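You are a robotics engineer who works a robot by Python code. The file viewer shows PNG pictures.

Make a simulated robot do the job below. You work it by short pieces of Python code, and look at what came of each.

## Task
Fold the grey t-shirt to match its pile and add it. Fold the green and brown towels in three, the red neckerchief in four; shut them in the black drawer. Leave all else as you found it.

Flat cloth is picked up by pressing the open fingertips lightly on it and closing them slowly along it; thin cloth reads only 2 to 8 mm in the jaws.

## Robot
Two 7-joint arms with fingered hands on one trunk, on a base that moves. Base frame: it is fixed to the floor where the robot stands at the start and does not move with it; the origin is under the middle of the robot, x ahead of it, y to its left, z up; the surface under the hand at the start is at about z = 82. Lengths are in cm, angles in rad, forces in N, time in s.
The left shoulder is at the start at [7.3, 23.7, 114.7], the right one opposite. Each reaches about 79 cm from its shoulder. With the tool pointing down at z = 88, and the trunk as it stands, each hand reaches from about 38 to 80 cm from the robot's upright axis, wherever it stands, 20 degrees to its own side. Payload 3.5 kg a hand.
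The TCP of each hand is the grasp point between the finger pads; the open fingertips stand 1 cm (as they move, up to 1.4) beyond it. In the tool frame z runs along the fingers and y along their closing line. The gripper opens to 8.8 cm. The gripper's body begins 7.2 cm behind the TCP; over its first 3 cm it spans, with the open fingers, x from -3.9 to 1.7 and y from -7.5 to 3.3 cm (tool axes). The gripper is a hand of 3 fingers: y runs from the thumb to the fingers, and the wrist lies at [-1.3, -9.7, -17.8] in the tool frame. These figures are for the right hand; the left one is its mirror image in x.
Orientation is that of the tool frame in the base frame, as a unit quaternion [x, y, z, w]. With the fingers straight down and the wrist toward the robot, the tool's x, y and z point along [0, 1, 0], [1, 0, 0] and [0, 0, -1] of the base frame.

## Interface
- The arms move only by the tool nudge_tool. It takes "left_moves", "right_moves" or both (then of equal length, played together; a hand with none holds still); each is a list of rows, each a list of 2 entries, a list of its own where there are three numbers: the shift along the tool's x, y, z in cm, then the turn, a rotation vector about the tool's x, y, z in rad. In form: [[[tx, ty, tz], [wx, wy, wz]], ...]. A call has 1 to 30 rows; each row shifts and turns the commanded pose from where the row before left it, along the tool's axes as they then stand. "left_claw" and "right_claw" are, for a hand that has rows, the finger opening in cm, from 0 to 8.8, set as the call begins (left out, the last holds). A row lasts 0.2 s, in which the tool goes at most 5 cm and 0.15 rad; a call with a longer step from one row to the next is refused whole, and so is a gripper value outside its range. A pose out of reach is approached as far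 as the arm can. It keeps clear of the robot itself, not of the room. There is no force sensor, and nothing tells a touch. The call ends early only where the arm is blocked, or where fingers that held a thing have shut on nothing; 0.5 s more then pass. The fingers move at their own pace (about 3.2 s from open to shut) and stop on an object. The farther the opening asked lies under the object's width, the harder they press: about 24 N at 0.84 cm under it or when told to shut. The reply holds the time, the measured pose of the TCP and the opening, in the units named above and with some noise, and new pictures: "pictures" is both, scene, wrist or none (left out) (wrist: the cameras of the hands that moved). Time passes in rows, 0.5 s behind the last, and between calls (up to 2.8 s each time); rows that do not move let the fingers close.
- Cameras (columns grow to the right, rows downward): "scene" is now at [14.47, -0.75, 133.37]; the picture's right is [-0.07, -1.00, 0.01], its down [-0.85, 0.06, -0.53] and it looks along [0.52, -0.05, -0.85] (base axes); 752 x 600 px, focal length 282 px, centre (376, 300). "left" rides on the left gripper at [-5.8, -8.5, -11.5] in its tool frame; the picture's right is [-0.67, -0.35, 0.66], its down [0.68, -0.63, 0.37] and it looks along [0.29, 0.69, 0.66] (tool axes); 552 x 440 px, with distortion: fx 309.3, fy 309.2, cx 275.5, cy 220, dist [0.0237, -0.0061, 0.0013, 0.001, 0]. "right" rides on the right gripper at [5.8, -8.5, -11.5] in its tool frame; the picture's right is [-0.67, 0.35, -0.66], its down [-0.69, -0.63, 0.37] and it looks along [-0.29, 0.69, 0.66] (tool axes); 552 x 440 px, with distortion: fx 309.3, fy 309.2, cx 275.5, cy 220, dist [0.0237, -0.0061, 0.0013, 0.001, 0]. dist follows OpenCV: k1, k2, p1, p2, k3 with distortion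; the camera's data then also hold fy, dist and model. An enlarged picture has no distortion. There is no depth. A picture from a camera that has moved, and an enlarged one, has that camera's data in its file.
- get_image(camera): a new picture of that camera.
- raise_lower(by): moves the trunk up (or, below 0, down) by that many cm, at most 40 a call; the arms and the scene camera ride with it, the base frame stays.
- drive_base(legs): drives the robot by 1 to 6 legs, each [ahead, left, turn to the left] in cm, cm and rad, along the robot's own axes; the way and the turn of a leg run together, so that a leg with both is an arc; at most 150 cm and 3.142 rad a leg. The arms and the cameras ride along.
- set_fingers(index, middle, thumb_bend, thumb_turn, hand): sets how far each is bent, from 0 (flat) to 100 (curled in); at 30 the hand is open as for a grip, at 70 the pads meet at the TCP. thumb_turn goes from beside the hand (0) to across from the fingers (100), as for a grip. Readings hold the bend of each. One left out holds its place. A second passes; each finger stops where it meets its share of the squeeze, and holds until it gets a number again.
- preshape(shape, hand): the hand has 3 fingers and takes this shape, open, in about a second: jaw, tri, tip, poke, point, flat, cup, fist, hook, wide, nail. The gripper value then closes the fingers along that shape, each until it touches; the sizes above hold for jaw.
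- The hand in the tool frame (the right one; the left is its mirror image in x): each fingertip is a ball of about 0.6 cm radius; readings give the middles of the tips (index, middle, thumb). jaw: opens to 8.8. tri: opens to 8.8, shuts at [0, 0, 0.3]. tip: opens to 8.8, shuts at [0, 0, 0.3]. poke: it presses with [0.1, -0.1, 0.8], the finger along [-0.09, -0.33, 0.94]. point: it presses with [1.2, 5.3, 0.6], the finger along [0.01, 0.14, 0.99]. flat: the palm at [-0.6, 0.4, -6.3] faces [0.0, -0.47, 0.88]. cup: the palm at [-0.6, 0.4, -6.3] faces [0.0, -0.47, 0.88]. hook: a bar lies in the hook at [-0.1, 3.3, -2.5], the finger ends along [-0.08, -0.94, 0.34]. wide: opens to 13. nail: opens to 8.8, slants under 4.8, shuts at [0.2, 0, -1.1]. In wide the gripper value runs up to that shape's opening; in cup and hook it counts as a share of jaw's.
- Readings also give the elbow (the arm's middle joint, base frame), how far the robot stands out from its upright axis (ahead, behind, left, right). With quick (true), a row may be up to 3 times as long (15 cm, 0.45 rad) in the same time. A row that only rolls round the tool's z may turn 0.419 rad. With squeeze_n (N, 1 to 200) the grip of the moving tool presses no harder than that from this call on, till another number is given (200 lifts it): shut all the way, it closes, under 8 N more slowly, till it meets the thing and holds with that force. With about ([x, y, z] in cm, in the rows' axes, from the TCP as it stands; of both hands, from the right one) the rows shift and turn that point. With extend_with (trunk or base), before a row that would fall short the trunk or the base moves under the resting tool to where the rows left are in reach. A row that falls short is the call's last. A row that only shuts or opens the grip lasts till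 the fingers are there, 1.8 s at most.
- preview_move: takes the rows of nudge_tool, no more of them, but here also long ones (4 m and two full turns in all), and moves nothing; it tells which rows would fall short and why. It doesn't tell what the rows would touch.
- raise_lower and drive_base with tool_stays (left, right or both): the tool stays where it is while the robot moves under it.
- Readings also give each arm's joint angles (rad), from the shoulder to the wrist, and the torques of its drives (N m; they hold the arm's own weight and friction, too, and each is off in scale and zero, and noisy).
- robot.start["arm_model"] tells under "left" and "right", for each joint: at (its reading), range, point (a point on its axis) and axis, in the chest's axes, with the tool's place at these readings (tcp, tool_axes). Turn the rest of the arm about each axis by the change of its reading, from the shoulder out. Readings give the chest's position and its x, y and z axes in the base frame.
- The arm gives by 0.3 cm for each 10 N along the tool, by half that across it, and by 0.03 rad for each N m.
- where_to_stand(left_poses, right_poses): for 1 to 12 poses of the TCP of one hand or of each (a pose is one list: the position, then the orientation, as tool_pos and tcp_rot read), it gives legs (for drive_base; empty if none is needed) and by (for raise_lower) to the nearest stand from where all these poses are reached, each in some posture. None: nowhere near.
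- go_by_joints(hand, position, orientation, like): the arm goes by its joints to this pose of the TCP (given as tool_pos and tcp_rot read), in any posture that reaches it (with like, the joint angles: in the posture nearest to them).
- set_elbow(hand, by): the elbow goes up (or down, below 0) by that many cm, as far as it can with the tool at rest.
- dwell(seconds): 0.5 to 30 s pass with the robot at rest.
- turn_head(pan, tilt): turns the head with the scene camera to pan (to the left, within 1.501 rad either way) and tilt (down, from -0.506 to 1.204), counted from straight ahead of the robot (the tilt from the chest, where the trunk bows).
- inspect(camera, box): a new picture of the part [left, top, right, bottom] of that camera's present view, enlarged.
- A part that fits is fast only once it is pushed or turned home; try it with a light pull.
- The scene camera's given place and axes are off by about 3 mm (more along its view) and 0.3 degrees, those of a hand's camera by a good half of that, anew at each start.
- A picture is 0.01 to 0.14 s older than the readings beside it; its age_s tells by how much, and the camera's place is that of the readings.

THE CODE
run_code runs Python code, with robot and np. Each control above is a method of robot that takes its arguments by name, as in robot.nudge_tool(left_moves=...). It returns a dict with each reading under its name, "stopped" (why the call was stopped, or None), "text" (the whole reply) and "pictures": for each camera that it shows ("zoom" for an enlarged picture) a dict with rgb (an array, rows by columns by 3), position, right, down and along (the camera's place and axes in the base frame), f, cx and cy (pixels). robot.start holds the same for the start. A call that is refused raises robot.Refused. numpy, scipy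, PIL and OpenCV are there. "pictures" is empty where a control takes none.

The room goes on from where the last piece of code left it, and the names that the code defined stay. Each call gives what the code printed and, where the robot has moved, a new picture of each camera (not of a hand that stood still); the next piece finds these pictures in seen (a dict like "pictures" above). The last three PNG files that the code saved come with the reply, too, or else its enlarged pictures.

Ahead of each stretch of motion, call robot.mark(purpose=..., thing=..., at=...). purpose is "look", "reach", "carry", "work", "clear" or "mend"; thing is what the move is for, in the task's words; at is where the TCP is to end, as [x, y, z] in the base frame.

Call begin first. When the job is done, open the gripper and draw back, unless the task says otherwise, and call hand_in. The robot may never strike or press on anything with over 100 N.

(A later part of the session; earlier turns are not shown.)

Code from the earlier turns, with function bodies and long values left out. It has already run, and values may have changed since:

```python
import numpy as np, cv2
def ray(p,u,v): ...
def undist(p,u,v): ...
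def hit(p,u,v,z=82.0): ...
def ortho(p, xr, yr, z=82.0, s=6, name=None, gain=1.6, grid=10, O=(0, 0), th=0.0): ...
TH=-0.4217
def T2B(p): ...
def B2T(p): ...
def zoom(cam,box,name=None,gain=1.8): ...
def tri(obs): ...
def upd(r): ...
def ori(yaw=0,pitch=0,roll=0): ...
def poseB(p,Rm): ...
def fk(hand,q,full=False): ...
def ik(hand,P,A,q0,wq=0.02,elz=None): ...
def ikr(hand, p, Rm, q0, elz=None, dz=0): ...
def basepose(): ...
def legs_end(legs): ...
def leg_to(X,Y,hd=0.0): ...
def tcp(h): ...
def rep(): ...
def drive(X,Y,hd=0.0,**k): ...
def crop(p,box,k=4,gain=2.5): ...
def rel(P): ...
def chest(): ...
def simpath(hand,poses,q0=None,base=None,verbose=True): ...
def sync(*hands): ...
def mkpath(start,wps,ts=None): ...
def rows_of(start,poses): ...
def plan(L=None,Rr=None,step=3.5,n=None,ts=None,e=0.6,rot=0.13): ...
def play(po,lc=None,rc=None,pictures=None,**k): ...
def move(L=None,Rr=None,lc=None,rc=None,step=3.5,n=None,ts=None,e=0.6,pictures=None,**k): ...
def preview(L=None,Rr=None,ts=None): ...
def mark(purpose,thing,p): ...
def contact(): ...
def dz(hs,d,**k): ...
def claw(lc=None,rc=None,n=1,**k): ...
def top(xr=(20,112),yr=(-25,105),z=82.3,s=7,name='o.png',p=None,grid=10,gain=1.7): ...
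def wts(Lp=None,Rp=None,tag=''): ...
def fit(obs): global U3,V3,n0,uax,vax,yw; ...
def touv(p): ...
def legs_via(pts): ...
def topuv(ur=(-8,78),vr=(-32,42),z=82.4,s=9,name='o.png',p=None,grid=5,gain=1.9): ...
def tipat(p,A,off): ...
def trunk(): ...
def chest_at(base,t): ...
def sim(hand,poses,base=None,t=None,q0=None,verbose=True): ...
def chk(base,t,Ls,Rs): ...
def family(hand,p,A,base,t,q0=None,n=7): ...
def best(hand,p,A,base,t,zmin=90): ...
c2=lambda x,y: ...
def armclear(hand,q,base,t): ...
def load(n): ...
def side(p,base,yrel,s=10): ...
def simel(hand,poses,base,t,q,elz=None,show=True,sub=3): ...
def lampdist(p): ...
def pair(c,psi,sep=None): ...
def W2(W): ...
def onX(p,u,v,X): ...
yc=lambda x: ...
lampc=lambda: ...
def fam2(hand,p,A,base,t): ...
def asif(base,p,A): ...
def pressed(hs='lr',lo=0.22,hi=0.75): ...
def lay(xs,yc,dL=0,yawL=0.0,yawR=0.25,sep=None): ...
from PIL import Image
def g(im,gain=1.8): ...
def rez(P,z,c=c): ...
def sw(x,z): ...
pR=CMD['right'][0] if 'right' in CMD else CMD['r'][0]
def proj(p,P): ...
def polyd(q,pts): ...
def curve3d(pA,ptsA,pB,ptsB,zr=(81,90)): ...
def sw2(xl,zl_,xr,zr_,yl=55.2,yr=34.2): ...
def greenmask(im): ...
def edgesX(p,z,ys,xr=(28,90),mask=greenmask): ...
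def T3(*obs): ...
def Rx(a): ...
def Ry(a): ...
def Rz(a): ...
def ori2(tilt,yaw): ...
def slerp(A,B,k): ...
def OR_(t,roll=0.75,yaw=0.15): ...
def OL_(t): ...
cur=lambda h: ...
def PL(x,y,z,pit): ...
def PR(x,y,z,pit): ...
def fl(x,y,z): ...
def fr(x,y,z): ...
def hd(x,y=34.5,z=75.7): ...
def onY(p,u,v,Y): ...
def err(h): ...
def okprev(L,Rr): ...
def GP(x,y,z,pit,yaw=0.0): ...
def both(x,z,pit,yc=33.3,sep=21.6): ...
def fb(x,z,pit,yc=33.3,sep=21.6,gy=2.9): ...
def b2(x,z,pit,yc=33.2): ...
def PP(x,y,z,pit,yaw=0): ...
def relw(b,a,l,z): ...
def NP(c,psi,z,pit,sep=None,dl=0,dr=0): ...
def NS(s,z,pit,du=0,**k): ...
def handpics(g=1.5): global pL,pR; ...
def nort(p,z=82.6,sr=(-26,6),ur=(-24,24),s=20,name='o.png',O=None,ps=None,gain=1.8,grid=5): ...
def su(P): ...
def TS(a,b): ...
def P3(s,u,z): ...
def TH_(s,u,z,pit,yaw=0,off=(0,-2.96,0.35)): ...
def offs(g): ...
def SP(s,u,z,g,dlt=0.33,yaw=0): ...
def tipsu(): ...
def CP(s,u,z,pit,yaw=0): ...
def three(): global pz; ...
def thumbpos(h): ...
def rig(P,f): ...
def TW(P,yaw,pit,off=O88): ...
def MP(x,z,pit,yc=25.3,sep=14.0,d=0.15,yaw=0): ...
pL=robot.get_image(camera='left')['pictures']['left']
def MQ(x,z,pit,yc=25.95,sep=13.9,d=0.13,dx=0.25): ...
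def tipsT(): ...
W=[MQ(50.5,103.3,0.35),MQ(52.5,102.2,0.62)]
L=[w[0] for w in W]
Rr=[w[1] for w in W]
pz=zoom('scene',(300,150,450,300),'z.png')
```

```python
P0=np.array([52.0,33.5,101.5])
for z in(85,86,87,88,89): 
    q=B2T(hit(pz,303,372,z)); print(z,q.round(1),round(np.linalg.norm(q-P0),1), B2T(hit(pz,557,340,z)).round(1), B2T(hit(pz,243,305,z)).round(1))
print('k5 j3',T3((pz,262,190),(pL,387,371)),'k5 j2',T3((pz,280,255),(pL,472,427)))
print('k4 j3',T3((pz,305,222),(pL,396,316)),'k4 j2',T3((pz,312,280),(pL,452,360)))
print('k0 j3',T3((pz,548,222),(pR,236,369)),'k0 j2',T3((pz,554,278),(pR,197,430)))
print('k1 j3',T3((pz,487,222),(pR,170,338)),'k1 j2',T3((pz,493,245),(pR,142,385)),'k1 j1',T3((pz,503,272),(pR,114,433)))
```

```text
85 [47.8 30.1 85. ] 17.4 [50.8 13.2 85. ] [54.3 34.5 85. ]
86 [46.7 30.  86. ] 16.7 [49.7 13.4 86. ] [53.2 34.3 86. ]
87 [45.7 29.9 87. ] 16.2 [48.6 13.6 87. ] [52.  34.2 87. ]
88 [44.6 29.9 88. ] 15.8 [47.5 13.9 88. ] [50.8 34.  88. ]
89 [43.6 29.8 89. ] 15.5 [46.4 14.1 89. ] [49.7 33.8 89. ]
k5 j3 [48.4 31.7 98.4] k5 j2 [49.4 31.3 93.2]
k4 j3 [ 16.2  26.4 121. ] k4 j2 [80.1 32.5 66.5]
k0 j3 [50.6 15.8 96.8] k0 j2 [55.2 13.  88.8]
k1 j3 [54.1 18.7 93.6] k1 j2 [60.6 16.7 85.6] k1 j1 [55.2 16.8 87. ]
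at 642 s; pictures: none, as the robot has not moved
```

```python
BL=(-40.5,27,0)
def MD(x,z,pit,yc=31.5,sep=14.1): return MQ(x,z,pit,yc,sep)
Wl=[MD(2,103,0.05),MD(2.5,95,0.0),MD(8,93,-0.1),MD(14,89.5,-0.15),MD(20,85,-0.05),MD(24.3,81,0.15),MD(25.8,78.3,0.22)]
ride=[asif(BL,*p) for p in Wl[0]]
W=[MQ(47,103.3,0.35),MQ(35,103.3,0.12,yc=28),tuple(ride)]
L=[w[0] for w in W]; Rr=[w[1] for w in W]
ql=sim('left',L); qr=sim('right',Rr); print(okprev(L,Rr))
sim('left',[w[0] for w in Wl],base=BL,q0=ql); sim('right',[w[1] for w in Wl],base=BL,q0=qr)
pz=zoom('scene',(215,295,455,440),'z.png')
```

```text
l [ 47.2  32.9 103.3] q [ 1.23  0.57 -0.8   1.43  0.84 -1.37  1.25] err 0.0 0.0 elbow [ 14.  57. 110.] wrist [ 32.  36. 117.]
l [ 35.2  35.  103.3] q [ 1.22  0.78 -0.84  1.88  1.29 -1.79  1.6 ] err 0.0 0.0 elbow [ 12.  63. 112.] wrist [ 24.  38. 120.]
l [ 22.7  36.8 103. ] q [ 1.25  1.   -0.94  2.35  1.54 -1.99  2.02] err 0.0 0.0 elbow [ 10.  68. 115.] wrist [ 12.  39. 120.]
r [ 46.8  19.  103.3] q [ 1.4   0.67 -1.09  1.46  0.92 -1.27  1.46] err 0.0 0.0 elbow [ 15.  -7. 115.] wrist [ 32.  16. 117.]
r [ 34.8  21.  103.3] q [ 1.49  0.76 -1.17  1.83  1.32 -1.65  1.78] err 0.0 0.0 elbow [ 15.  -9. 118.] wrist [ 23.  18. 120.]
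r [ 22.3  22.7 103. ] q [ 1.63  0.79 -1.3   2.22  1.55 -1.88  2.27] err 0.0 0.0 elbow [ 15.  -8. 122.] wrist [ 12.  20. 120.]
True
l [  2.2  38.6 103. ] q [ 1.25  1.   -0.94  2.35  1.54 -1.99  2.02] err 0.0 0.0 elbow [-11.  69. 115.] wrist [ -8.  41. 120.]
l [ 2.8 38.6 95. ] q [ 1.07  0.93 -1.03  2.27  1.29 -1.87  1.92] err 0.0 0.0 elbow [-12.  69. 110.] wrist [ -7.  41. 113.]
l [ 8.2 38.6 93. ] q [ 1.1   0.85 -1.    1.98  1.33 -1.74  1.67] err 0.0 0.0 elbow [-11.  67. 109.] wrist [  1.  41. 112.]
l [14.2 38.6 89.5] q [ 1.11  0.73 -1.01  1.64  1.29 -1.58  1.42] err 0.0 0.0 elbow [ -9.  64. 108.] wrist [  8.  41. 109.]
l [20.2 38.6 85. ] q [ 1.1   0.61 -1.04  1.34  1.07 -1.28  1.22] err 0.0 0.0 elbow [ -9.  61. 106.] wrist [ 12.  41. 103.]
l [24.6 38.6 81. ] q [ 1.06  0.53 -1.08  1.14  0.72 -0.93  1.21] err 0.0 0.0 elbow [ -9.  59. 104.] wrist [13. 41. 97.]
l [26.  38.6 78.3] q [ 1.04  0.45 -1.1   0.99  0.55 -0.76  1.22] err 0.0 0.0 elbow [ -9.  57. 103.] wrist [13. 42. 94.]
r [  1.8  24.4 103. ] q [ 1.63  0.79 -1.3   2.22  1.55 -1.88  2.27] err 0.0 0.0 elbow [ -6.  -7. 122.] wrist [ -9.  22. 120.]
r [ 2.2 24.4 95. ] q [ 1.46  0.73 -1.39  2.14  1.33 -1.79  2.22] err 0.0 0.0 elbow [ -6.  -7. 117.] wrist [ -7.  22. 113.]
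r [ 7.8 24.4 93. ] q [ 1.42  0.68 -1.34  1.86  1.36 -1.62  1.91] err 0.0 0.0 elbow [ -6.  -6. 115.] wrist [  0.  22. 112.]
r [13.8 24.4 89.5] q [ 1.38  0.58 -1.33  1.52  1.35 -1.45  1.62] err 0.0 0.0 elbow [ -5.  -3. 113.] wrist [  7.  22. 109.]
r [19.8 24.4 85. ] q [ 1.34  0.46 -1.36  1.22  1.15 -1.19  1.44] err 0.0 0.0 elbow [ -5.  -0. 110.] wrist [ 11.  22. 103.]
r [24.  24.4 81. ] q [ 1.27  0.36 -1.41  1.    0.78 -0.91  1.49] err 0.0 0.0 elbow [ -6.   2. 107.] wrist [12. 22. 97.]
r [25.6 24.4 78.3] q [ 1.24  0.27 -1.44  0.83  0.62 -0.76  1.53] err 0.0 0.0 elbow [ -7.   4. 106.] wrist [12. 21. 94.]
at 642 s; pictures: scene, z.png
```

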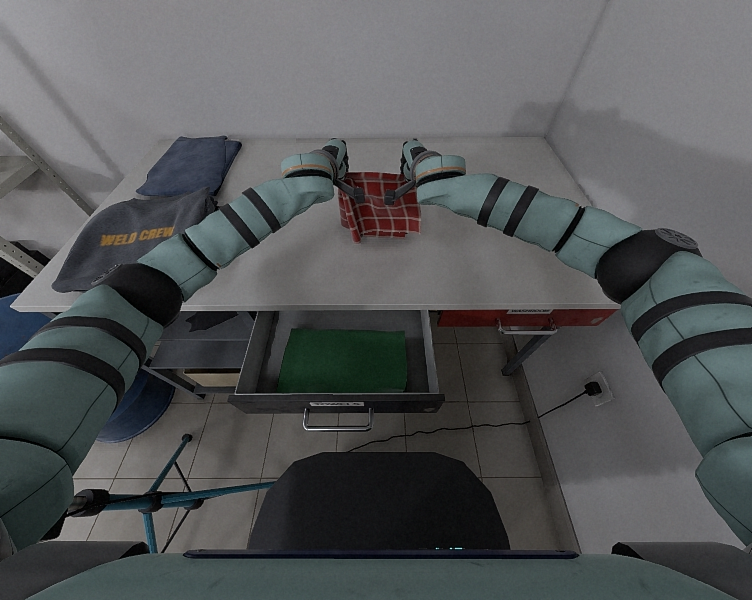

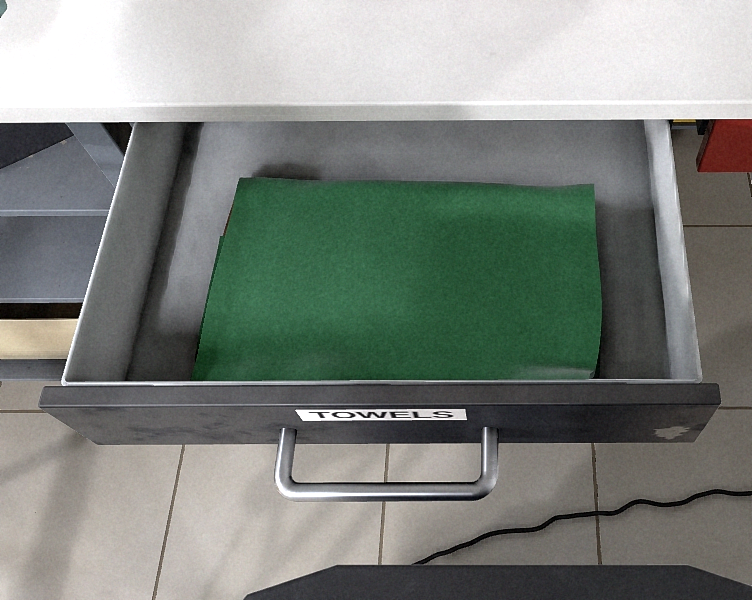

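```python
for nm,uv,z in[('front top edge',(400,404),79),('rear top edge',(400,385),79),('inner',(400,380),78.5),('table up',(400,103),82),('table low',(400,121),79.3),('towel far',(400,181),74)]: print(nm,B2T(hit(pz,*uv,z)).round(1))
mark('carry','red neckerchief',Wl[-1][0][0])
move(L,Rr,step=2.2)
drive(*BL); sync(); rep()
tipsT(); handpics(); pz=zoom('scene',(250,170,470,400),'z.png')
```

```text
front top edge [ 9.  31.9 79. ]
rear top edge [10.2 32.  79. ]
inner [10.6 32.1 78.5]
table up [30.3 33.  82. ]
table low [30.4 33.3 79.3]
towel far [28.  33.6 74. ]
t 649.1 base [-4.0408e+01  2.7236e+01 -3.0000e-03] stopped None trunk [-25.2, 20.2]
left [  1.66  38.39 103.06] y [ 0.99 -0.13  0.05] z [ 0.05 -0.   -1.  ] gap 0.0 elbow [-10.  68. 112.] q [1.155, 0.923, -0.808, 2.379, 1.613, -2.18, 2.075]
right [  1.17  24.41 103.06] y [0.99 0.13 0.05] z [ 0.05  0.01 -1.  ] gap 0.0 elbow [ -6.  -7. 120.] q [1.576, 0.764, -1.222, 2.244, 1.592, -2.011, 2.314]
left d [0. 0. 0.] gap 0.0 [[1.68, 37.84, 102.85], [1.76, 39.4, 102.81], [0.55, 38.35, 102.73]] [[-0.55, 0.08, 0.21], [1.01, -0.05, 0.25], [-0.19, -1.11, 0.27]]
right d [0. 0. 0.] gap 0.0 [[1.09, 25.05, 102.79], [1.58, 23.74, 102.77], [0.03, 24.21, 102.71]] [[0.65, -0.01, 0.27], [-0.71, 0.31, 0.31], [-0.05, -1.17, 0.29]]
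at 651 s; pictures: scene, right, left, left.png, right.png, z.png
```

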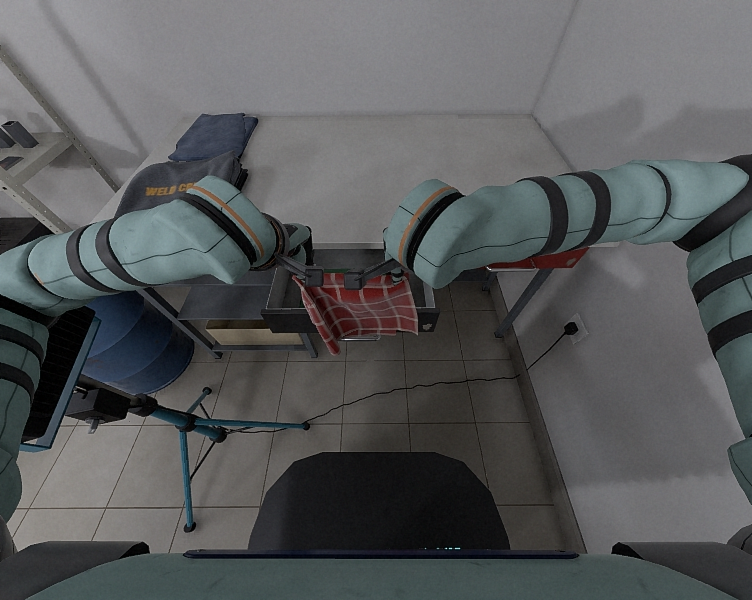

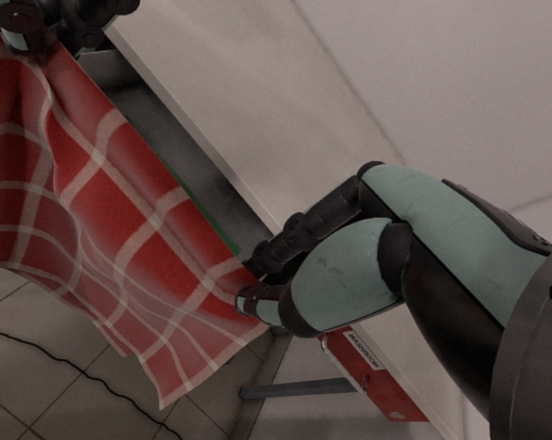

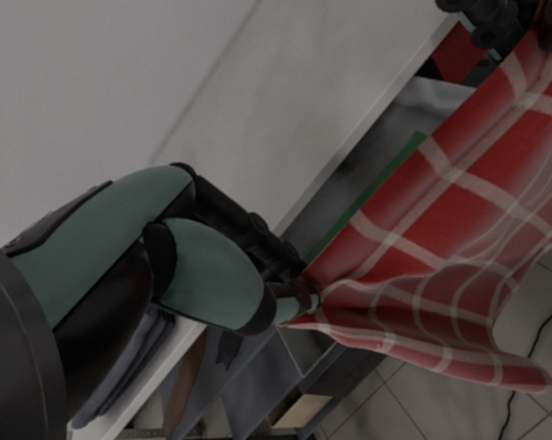

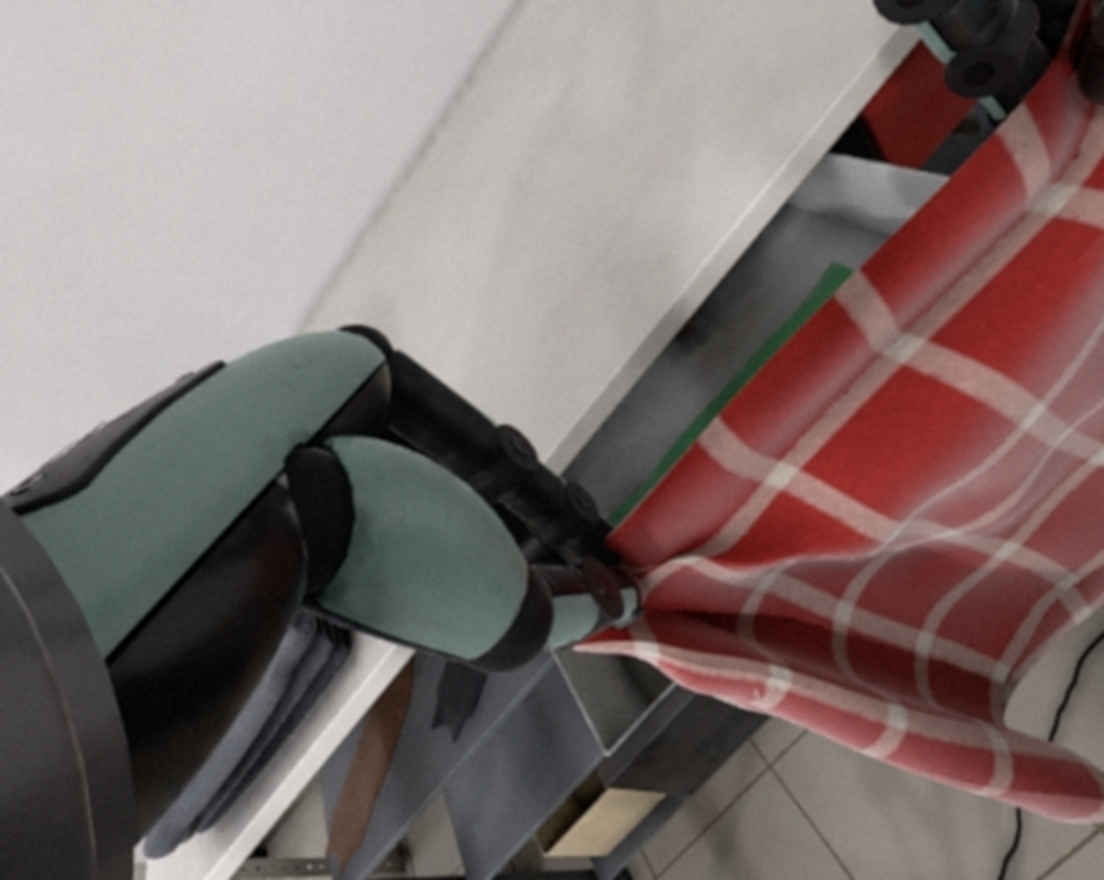

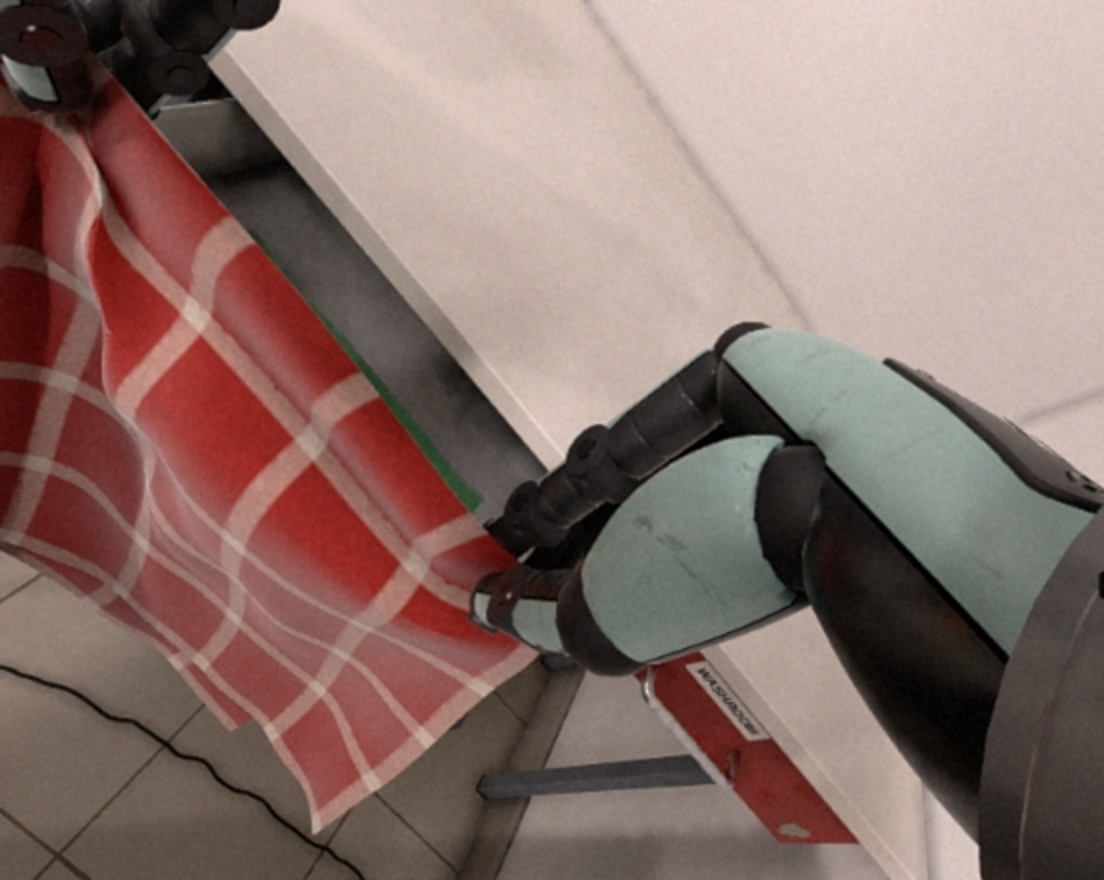

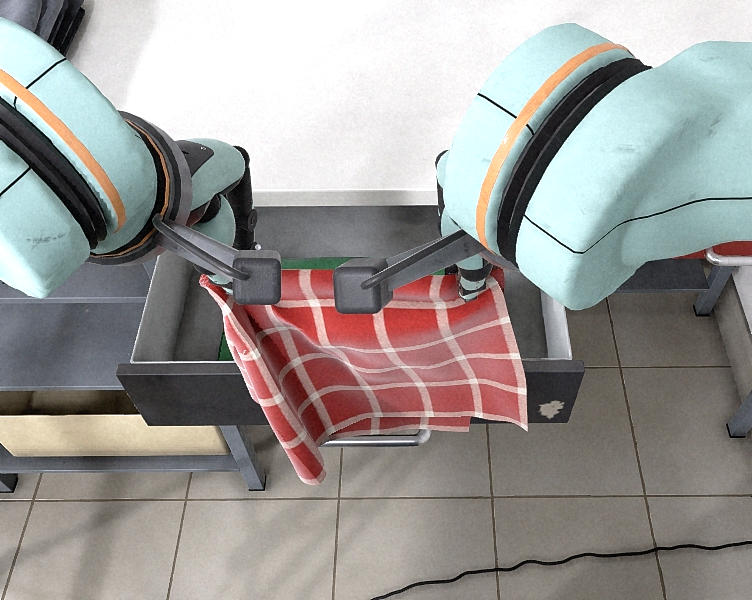

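```python
Wl=[MD(-1.0,98,-0.25),MD(0.2,93.3,-0.3),MD(8,92.7,-0.3),MD(14,91.5,-0.3),MD(19,88.3,-0.25),MD(22.3,84.8,-0.1)]
L=[w[0] for w in Wl]; Rr=[w[1] for w in Wl]
sim('left',L); sim('right',Rr); assert okprev(L,Rr)
mark('carry','red neckerchief',MD(25.8,78.3,0.2)[0][0])
move(L,Rr,step=1.5)
tipsT(); handpics(); pz=zoom('scene',(270,220,430,350),'z.png')
```

```text
l [-0.8 38.6 98. ] q [ 1.12  0.88 -0.88  2.24  1.79 -2.15  2.03] err 0.0 0.0 elbow [-10.  68. 111.] wrist [ -6.  40. 118.]
l [ 0.4 38.6 93.3] q [ 1.01  0.82 -0.89  2.14  1.65 -2.09  1.9 ] err 0.0 0.0 elbow [-11.  67. 107.] wrist [ -3.  40. 113.]
l [ 8.2 38.6 92.7] q [ 1.05  0.72 -0.84  1.82  1.57 -1.98  1.61] err 0.0 0.0 elbow [-10.  65. 107.] wrist [  4.  40. 113.]
l [14.2 38.6 91.5] q [ 1.1   0.62 -0.82  1.52  1.47 -1.86  1.38] err 0.0 0.0 elbow [ -8.  62. 107.] wrist [ 10.  40. 111.]
l [19.2 38.6 88.3] q [ 1.12  0.53 -0.83  1.25  1.31 -1.63  1.15] err 0.0 0.0 elbow [ -8.  59. 106.] wrist [ 14.  40. 108.]
l [22.6 38.6 84.8] q [ 1.09  0.49 -0.87  1.15  1.08 -1.33  1.04] err 0.0 0.0 elbow [ -8.  58. 105.] wrist [ 15.  41. 103.]
r [-1.2 24.4 98. ] q [ 1.47  0.72 -1.23  2.12  1.74 -1.93  2.17] err 0.0 0.0 elbow [ -6.  -6. 117.] wrist [ -6.  23. 118.]
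r [-0.  24.4 93.3] q [ 1.36  0.68 -1.25  2.02  1.64 -1.86  2.06] err 0.0 0.0 elbow [ -6.  -6. 114.] wrist [ -4.  23. 113.]
r [ 7.8 24.4 92.7] q [ 1.35  0.61 -1.19  1.7   1.59 -1.76  1.75] err 0.0 0.0 elbow [ -6.  -4. 113.] wrist [  4.  23. 113.]
r [13.8 24.4 91.5] q [ 1.35  0.52 -1.15  1.4   1.54 -1.66  1.5 ] err 0.0 0.0 elbow [ -5.  -2. 112.] wrist [ 10.  23. 111.]
r [18.8 24.4 88.3] q [ 1.34  0.41 -1.16  1.11  1.42 -1.47  1.28] err 0.0 0.0 elbow [ -5.   1. 111.] wrist [ 14.  23. 108.]
r [22.  24.4 84.8] q [ 1.3   0.36 -1.2   1.    1.19 -1.21  1.23] err 0.0 0.0 elbow [ -6.   2. 109.] wrist [ 14.  22. 103.]
left d [ 0.03 -0.08 -0.02] gap 0.0 [[22.57, 37.92, 84.57], [22.64, 39.48, 84.53], [21.43, 38.43, 84.62]] [[-0.55, 0.08, 0.21], [1.01, -0.05, 0.25], [-0.19, -1.11, 0.27]]
right d [0.07 0.05 0.03] gap 0.0 [[22.0, 25.14, 84.56], [22.4, 23.7, 84.47], [20.94, 24.3, 84.66]] [[0.65, -0.01, 0.27], [-0.83, 0.21, 0.34], [-0.05, -1.17, 0.29]]
at 662 s; pictures: scene, right, left, left.png, right.png, z.png
```

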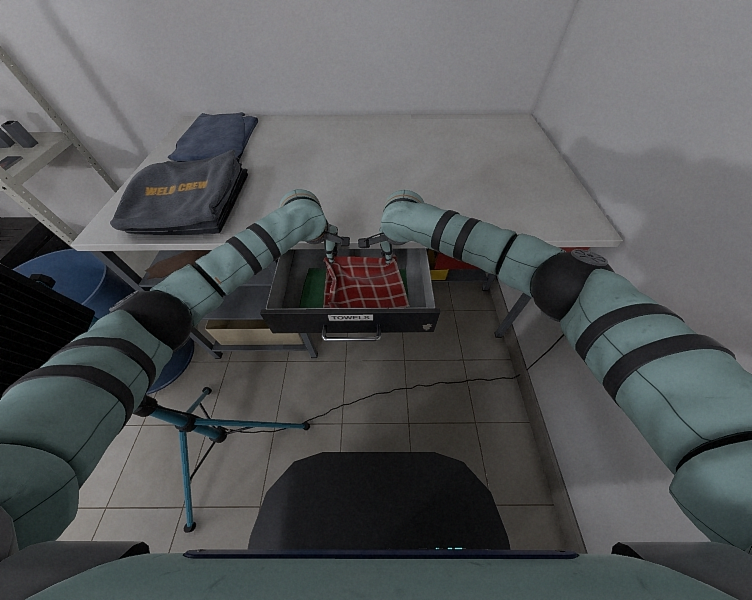

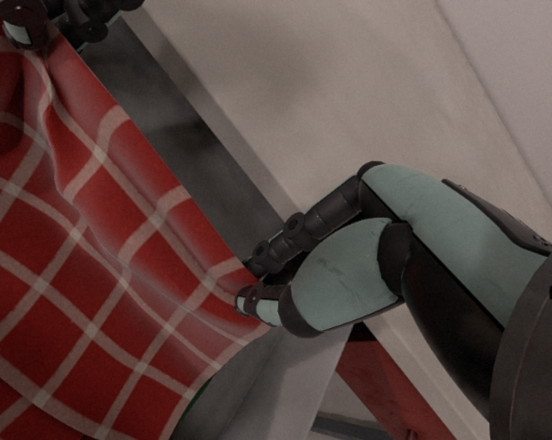

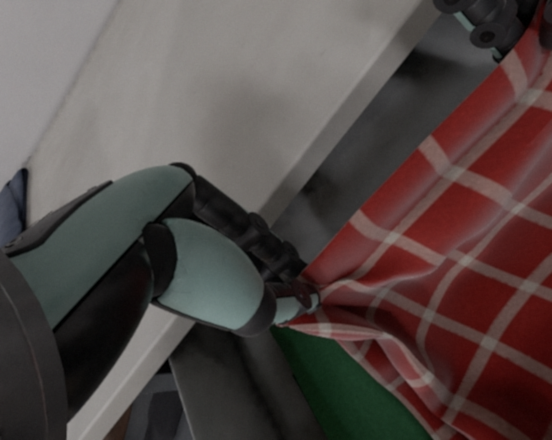

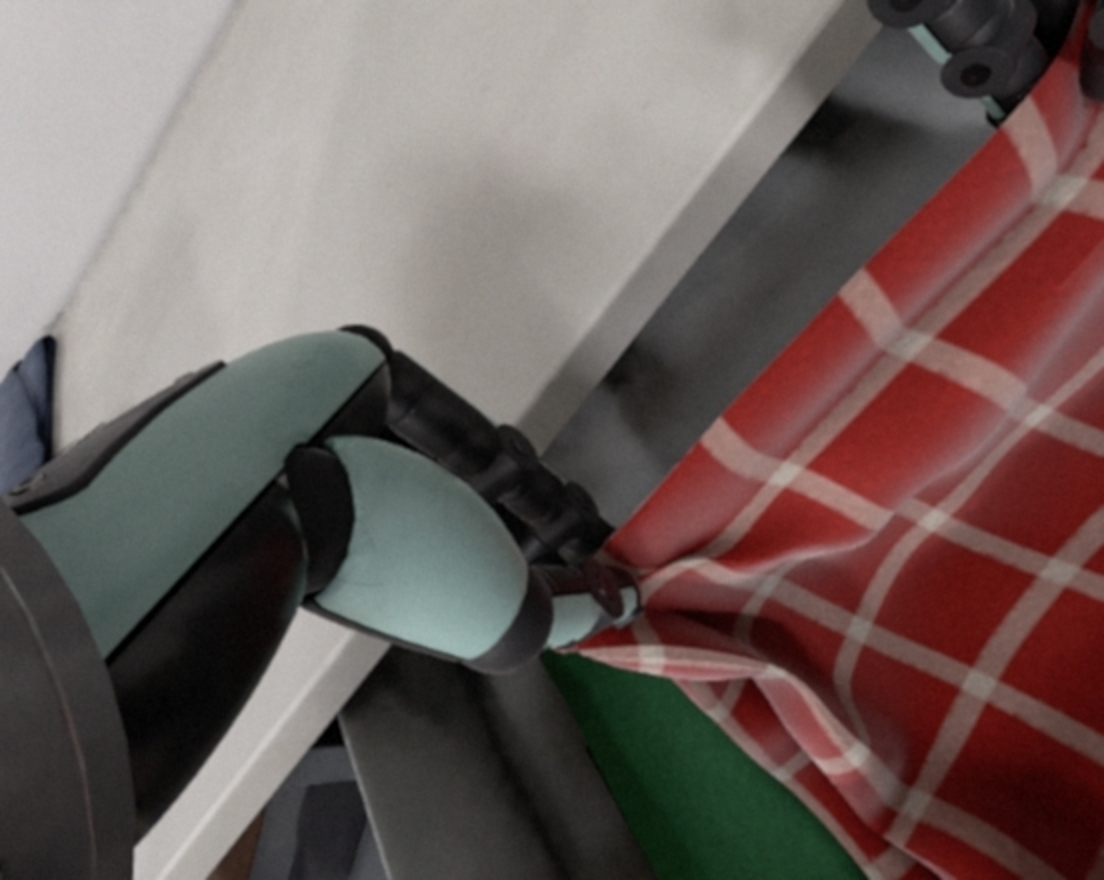

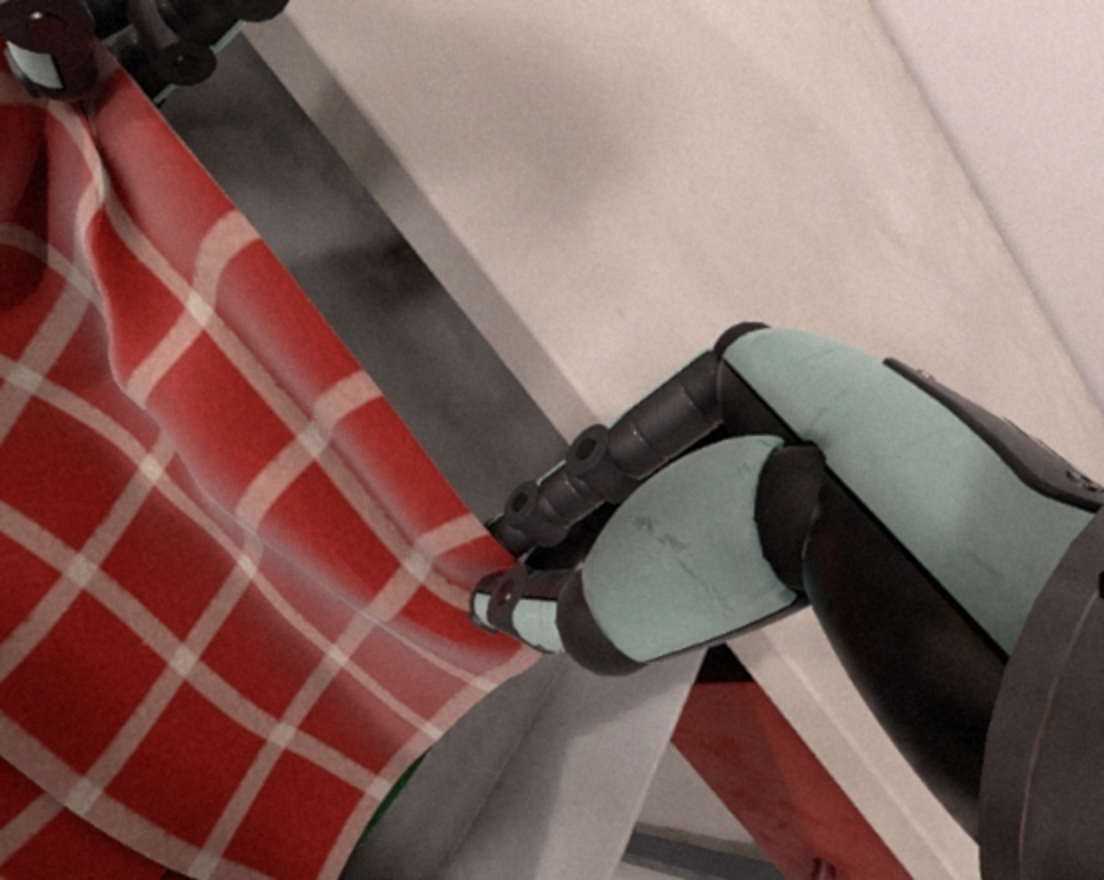

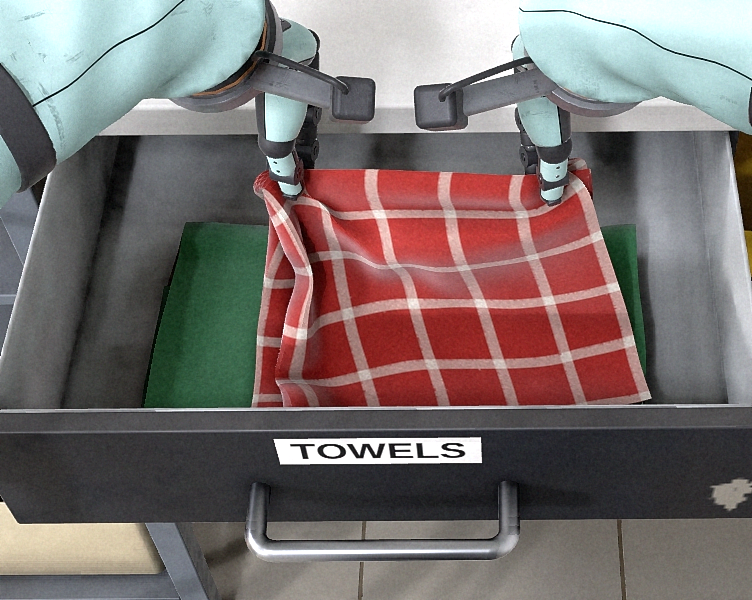

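```python
print('k2 j0',T3((pz,510,403),(pR,42,398)),'k1 j0',T3((pz,579,402),(pR,103,432)))
print('k2 j1',T3((pz,500,364),(pR,91,331)),'k1 j1',T3((pz,565,355),(pR,141,368)),'k3 j1',T3((pz,432,365),(pR,41,287)),'k0 j1',T3((pz,630,341),(pR,188,397)))
print('k4 j1',T3((pz,364,372),(pL,488,342)),'k3 j1',T3((pz,432,365),(pL,532,289)))
for z in(75,76,77): print(z,'corner',B2T(hit(pz,650,399,z)).round(1),'bottom left',B2T(hit(pz,253,405,z)).round(1),'top left',B2T(hit(pz,280,385,z)).round(1), 'inner R',B2T(hit(pR,83,438,z)).round(1))
```

```text
k2 j0 [13.6 26.2 74.3] k1 j0 [14.2 22.1 73.4]
k2 j1 [17.5 26.8 72.6] k1 j1 [17.9 22.8 72.9] k3 j1 [17.3 30.9 73. ] k0 j1 [18.6 18.8 73.3]
k4 j1 [16.4 35.  73.5] k3 j1 [16.9 31.  73.3]
75 corner [13.4 18.  75. ] bottom left [13.2 40.7 75. ] top left [14.5 39.3 75. ] inner R [13.5 23.3 75. ]
76 corner [12.8 18.1 76. ] bottom left [12.5 40.5 76. ] top left [13.9 39.1 76. ] inner R [13.5 23.6 76. ]
77 corner [12.1 18.3 77. ] bottom left [11.8 40.3 77. ] top left [13.2 38.9 77. ] inner R [13.6 23.8 77. ]
at 662 s; pictures: none, as the robot has not moved
```

```python
Wl=[MD(24.8,81,0.08,yc=31.4),MD(26.6,76.6,0.3,yc=31.3)]
L=[w[0] for w in Wl]; Rr=[w[1] for w in Wl]
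sim('left',L); sim('right',Rr); assert okprev(L,Rr)
move(L,Rr,step=1.1)
tipsT()
mark('clear','red neckerchief',L[-1][0]+[-1,0,2])
w=MD(26.4,76.7,0.36,yc=31.3)
move([w[0]],[w[1]],lc=3.2,rc=3.2,n=6)
upd(robot.dwell(seconds=0.5))
tipsT(); handpics(); pz=zoom('scene',(290,235,420,335),'z.png')
```

```text
l [25.  38.4 81. ] q [ 1.01  0.43 -0.87  1.06  0.77 -1.03  1.01] err 0.0 0.0 elbow [ -9.  57. 102.] wrist [14. 41. 98.]
l [26.8 38.4 76.6] q [ 0.93  0.35 -0.88  0.9   0.29 -0.67  1.14] err 0.0 0.0 elbow [-11.  55.  99.] wrist [13. 41. 91.]
r [24.6 24.3 81. ] q [ 1.23  0.31 -1.24  0.91  0.86 -0.96  1.27] err 0.0 0.0 elbow [ -7.   3. 106.] wrist [14. 22. 98.]
r [26.4 24.2 76.6] q [ 1.13  0.21 -1.28  0.73  0.34 -0.68  1.53] err 0.0 0.0 elbow [ -9.   5. 103.] wrist [12. 21. 91.]
left d [ 0.08 -0.05 -0.1 ] gap 0.0 [[27.0, 37.74, 76.32], [26.97, 39.36, 76.15], [25.93, 38.24, 75.92]] [[-0.55, 0.08, 0.21], [1.06, -0.2, 0.31], [-0.19, -1.11, 0.27]]
right d [ 0.15  0.09 -0.06] gap 0.0 [[26.49, 24.99, 76.28], [27.05, 23.48, 76.38], [25.48, 24.16, 75.92]] [[0.65, -0.01, 0.27], [-0.92, 0.37, 0.28], [-0.05, -1.17, 0.29]]
left d [-0.04  0.05 -0.15] gap 3.25 [[28.68, 37.64, 76.97], [29.03, 39.03, 77.14], [24.64, 38.69, 75.47]] [[-0.5, 2.15, 0.36], [0.92, 2.38, 0.27], [0.05, -2.25, 0.3]]
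right d [ 0.1  -0.02  0.01] gap 3.19 [[28.33, 25.0, 77.17], [28.53, 23.59, 77.2], [24.23, 23.99, 75.62]] [[0.5, 2.18, 0.33], [-0.92, 2.21, 0.31], [0.02, -2.29, 0.3]]
at 666 s; pictures: scene, right, left, left.png, right.png, z.png
```

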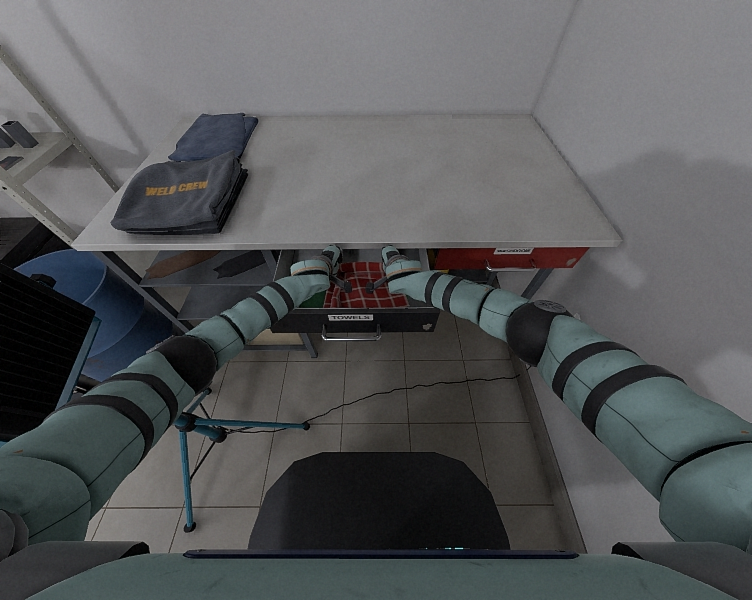

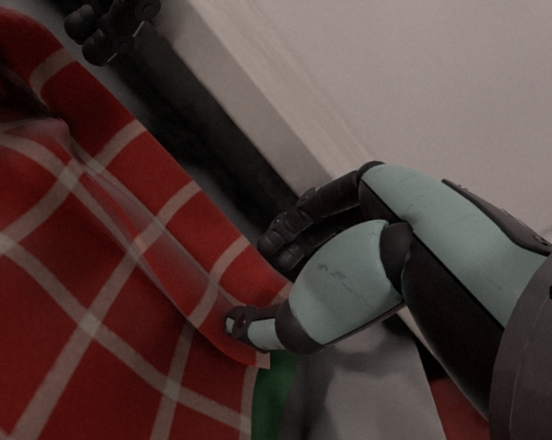

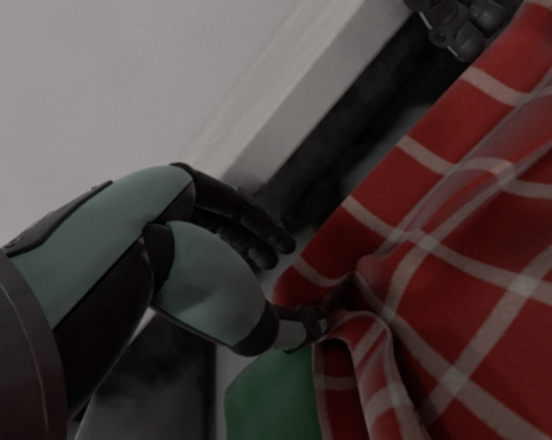

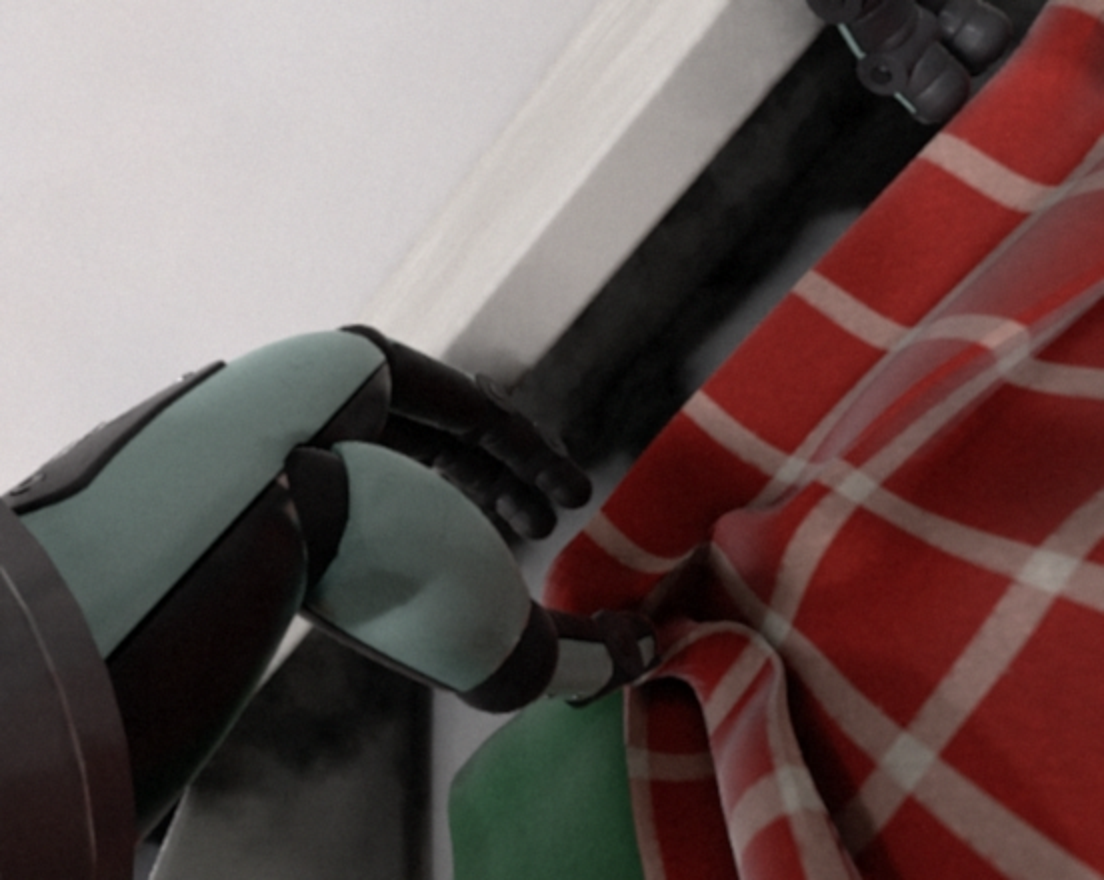

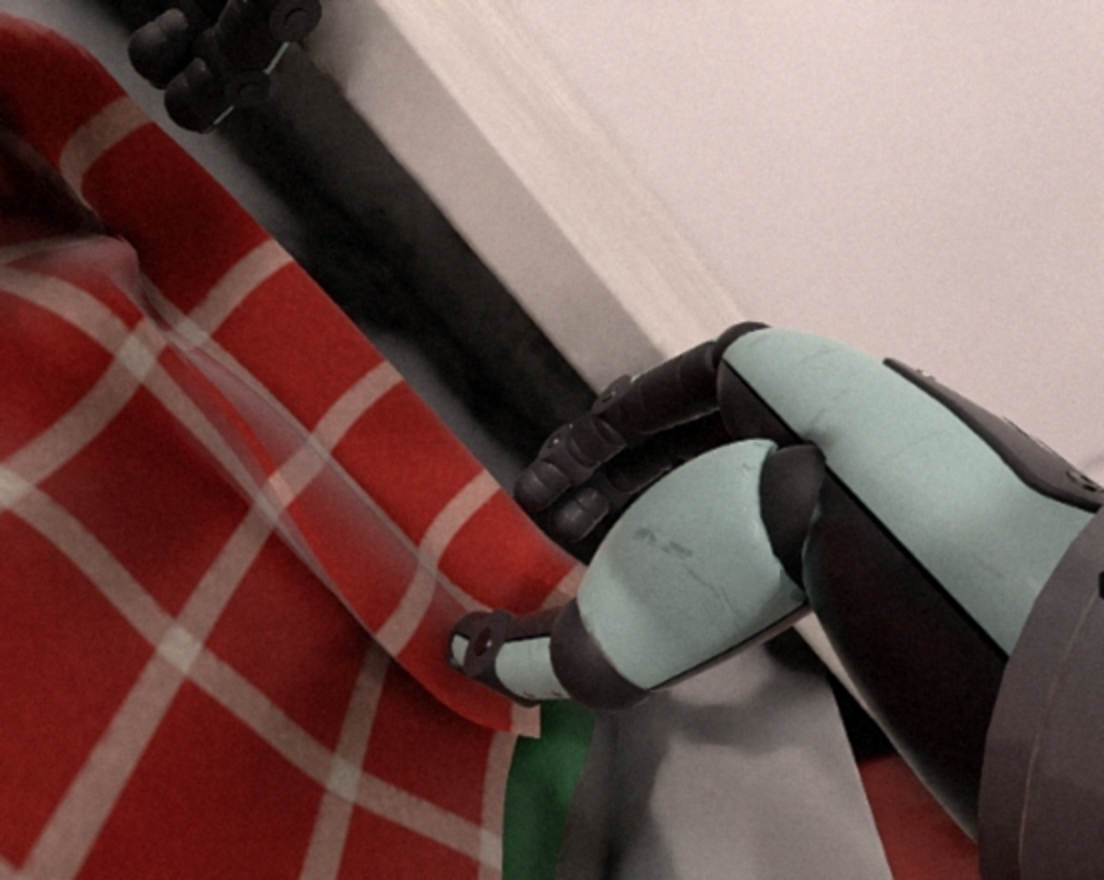

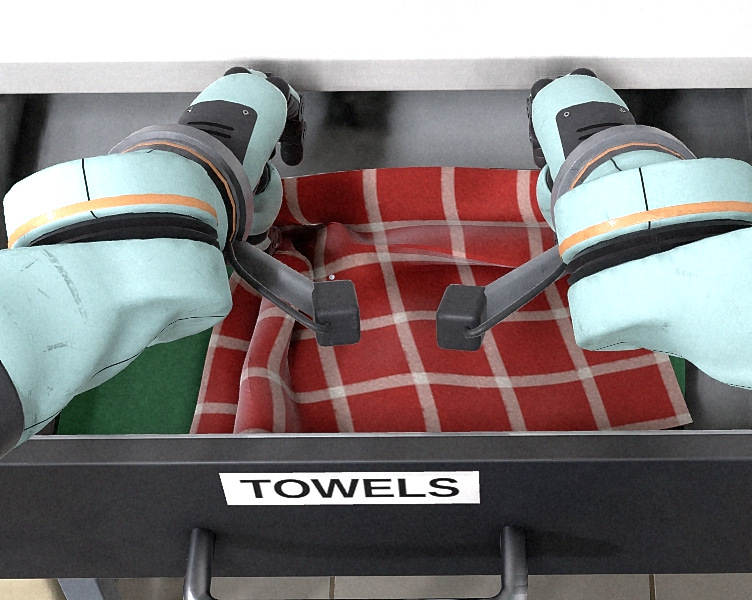

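```python
pairs={'k2 j4':((452,222),(315,443)),'k3 j4':((381,226),(190,333)),'k2 j3':((463,261),(272,497)),'k3 j3':((386,256),(140,350)),'k3 j2':((402,318),(15,485))}
for k,(a,b) in pairs.items(): print(k,T3((pz,*a),(pR,b[0]/2,b[1]/2)))
pairs={'k3 j4':((190,333),(793,470)),'k3 j3':((140,350),(855,485)),'k2 j3':((272,497),(1010,345)),'k3 j2':((15,485),(1055,572)),'k2 j4':((315,443),(905,338)),'k3 crest':((283,248),(690,403)),'k2 crest':((397,372),(802,282))}
for k,(a,b) in pairs.items(): print('LR',k,T3((pR,a[0]/2,a[1]/2),(pL,b[0]/2,b[1]/2)))
print('k3 j2',T3((pz,402,318),(pL,527,286)),'tube j2?',T3((pz,262,372),(pL,395,395)))
a=ortho(pz,(8,34),(14,46),z=73.6,s=22,th=TH,grid=5,gain=2.0); Image.fromarray(a).save('o.png')
```

```text
k2 j4 [24.5 29.3 76.2]
k3 j4 [24.4 32.6 76. ]
k2 j3 [20.  28.7 78.7]
k3 j3 [21.8 32.1 77. ]
k3 j2 [19.9 31.5 75.1]
LR k3 j4 [26.4 33.5 74.1]
LR k3 j3 [23.8 33.  75. ]
LR k2 j3 [23.9 29.2 74.7]
LR k3 j2 [21.2 32.1 73.4]
LR k2 j4 [26.3 29.7 74.6]
LR k3 crest [28.5 33.9 76.3]
LR k2 crest [28.8 29.8 76.1]
k3 j2 [22.6 31.7 70.9] tube j2? [24.2 39.8 66.3]
at 666 s; pictures: o.png
```

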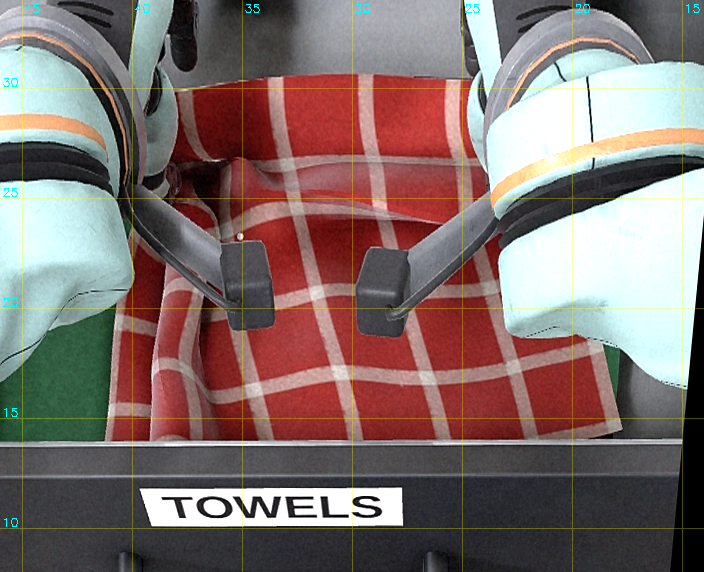

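```python
print('roll j2',T3((pz,285,315),(pL,396.5,395)))
w=MD(24.6,79.5,0.33,yc=31.3)
L=[w[0],PP(21,39,83.5,0.2,-0.7),PP(16.8,38.3,82.5,0.05,-1.35)]
Rr=[w[1],PP(20.5,21.5,84.5,0.3,0.15),PP(14,16.5,88,0.3,0.2)]
sim('left',L); sim('right',Rr); assert okprev(L,Rr)
mark('reach','red neckerchief',(16.5,37.6,75.5))
move(L,Rr,lc=4.2,step=1.8) if False else None
po,rows=plan(L,Rr,1.8); k=4
play({h:po[h][:k] for h in po}); play({h:po[h][k:] for h in po},4.2,3.2)
handpics(1.8); pz=zoom('scene',(290,235,420,335),'z.png')
```

```text
roll j2 [19.2 36.9 76. ]
l [24.8 38.4 79.5] q [ 0.84  0.42 -0.82  1.17  0.29 -0.84  1.18] err 0.0 0.0 elbow [-13.  58.  98.] wrist [10. 42. 93.]
l [21.  39.  83.5] q [ 0.89  0.64 -0.82  1.3   1.25 -0.78  0.14] err 0.0 0.0 elbow [-12.  64. 102.] wrist [12. 48. 99.]
l [16.8 38.3 82.5] q [ 0.95  0.53 -0.7   1.07  1.85 -1.31 -0.63] err 0.0 0.0 elbow [-10.  61. 102.] wrist [ 16.  49. 100.]
r [24.4 24.2 79.5] q [ 1.08  0.34 -1.21  1.05  0.32 -0.89  1.59] err 0.0 0.0 elbow [ -9.   1. 102.] wrist [10. 21. 93.]
r [20.5 21.5 84.5] q [ 1.05  0.55 -1.17  1.46  0.5  -1.13  1.59] err 0.0 0.0 elbow [ -9.  -5. 104.] wrist [ 6. 18. 99.]
r [14.  16.5 88. ] q [ 0.96  0.83 -1.13  1.89  0.57 -1.25  1.63] err 0.0 0.0 elbow [-13. -13. 106.] wrist [  0.  12. 102.]
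at 670 s; pictures: scene, right, left, left.png, right.png, z.png
```

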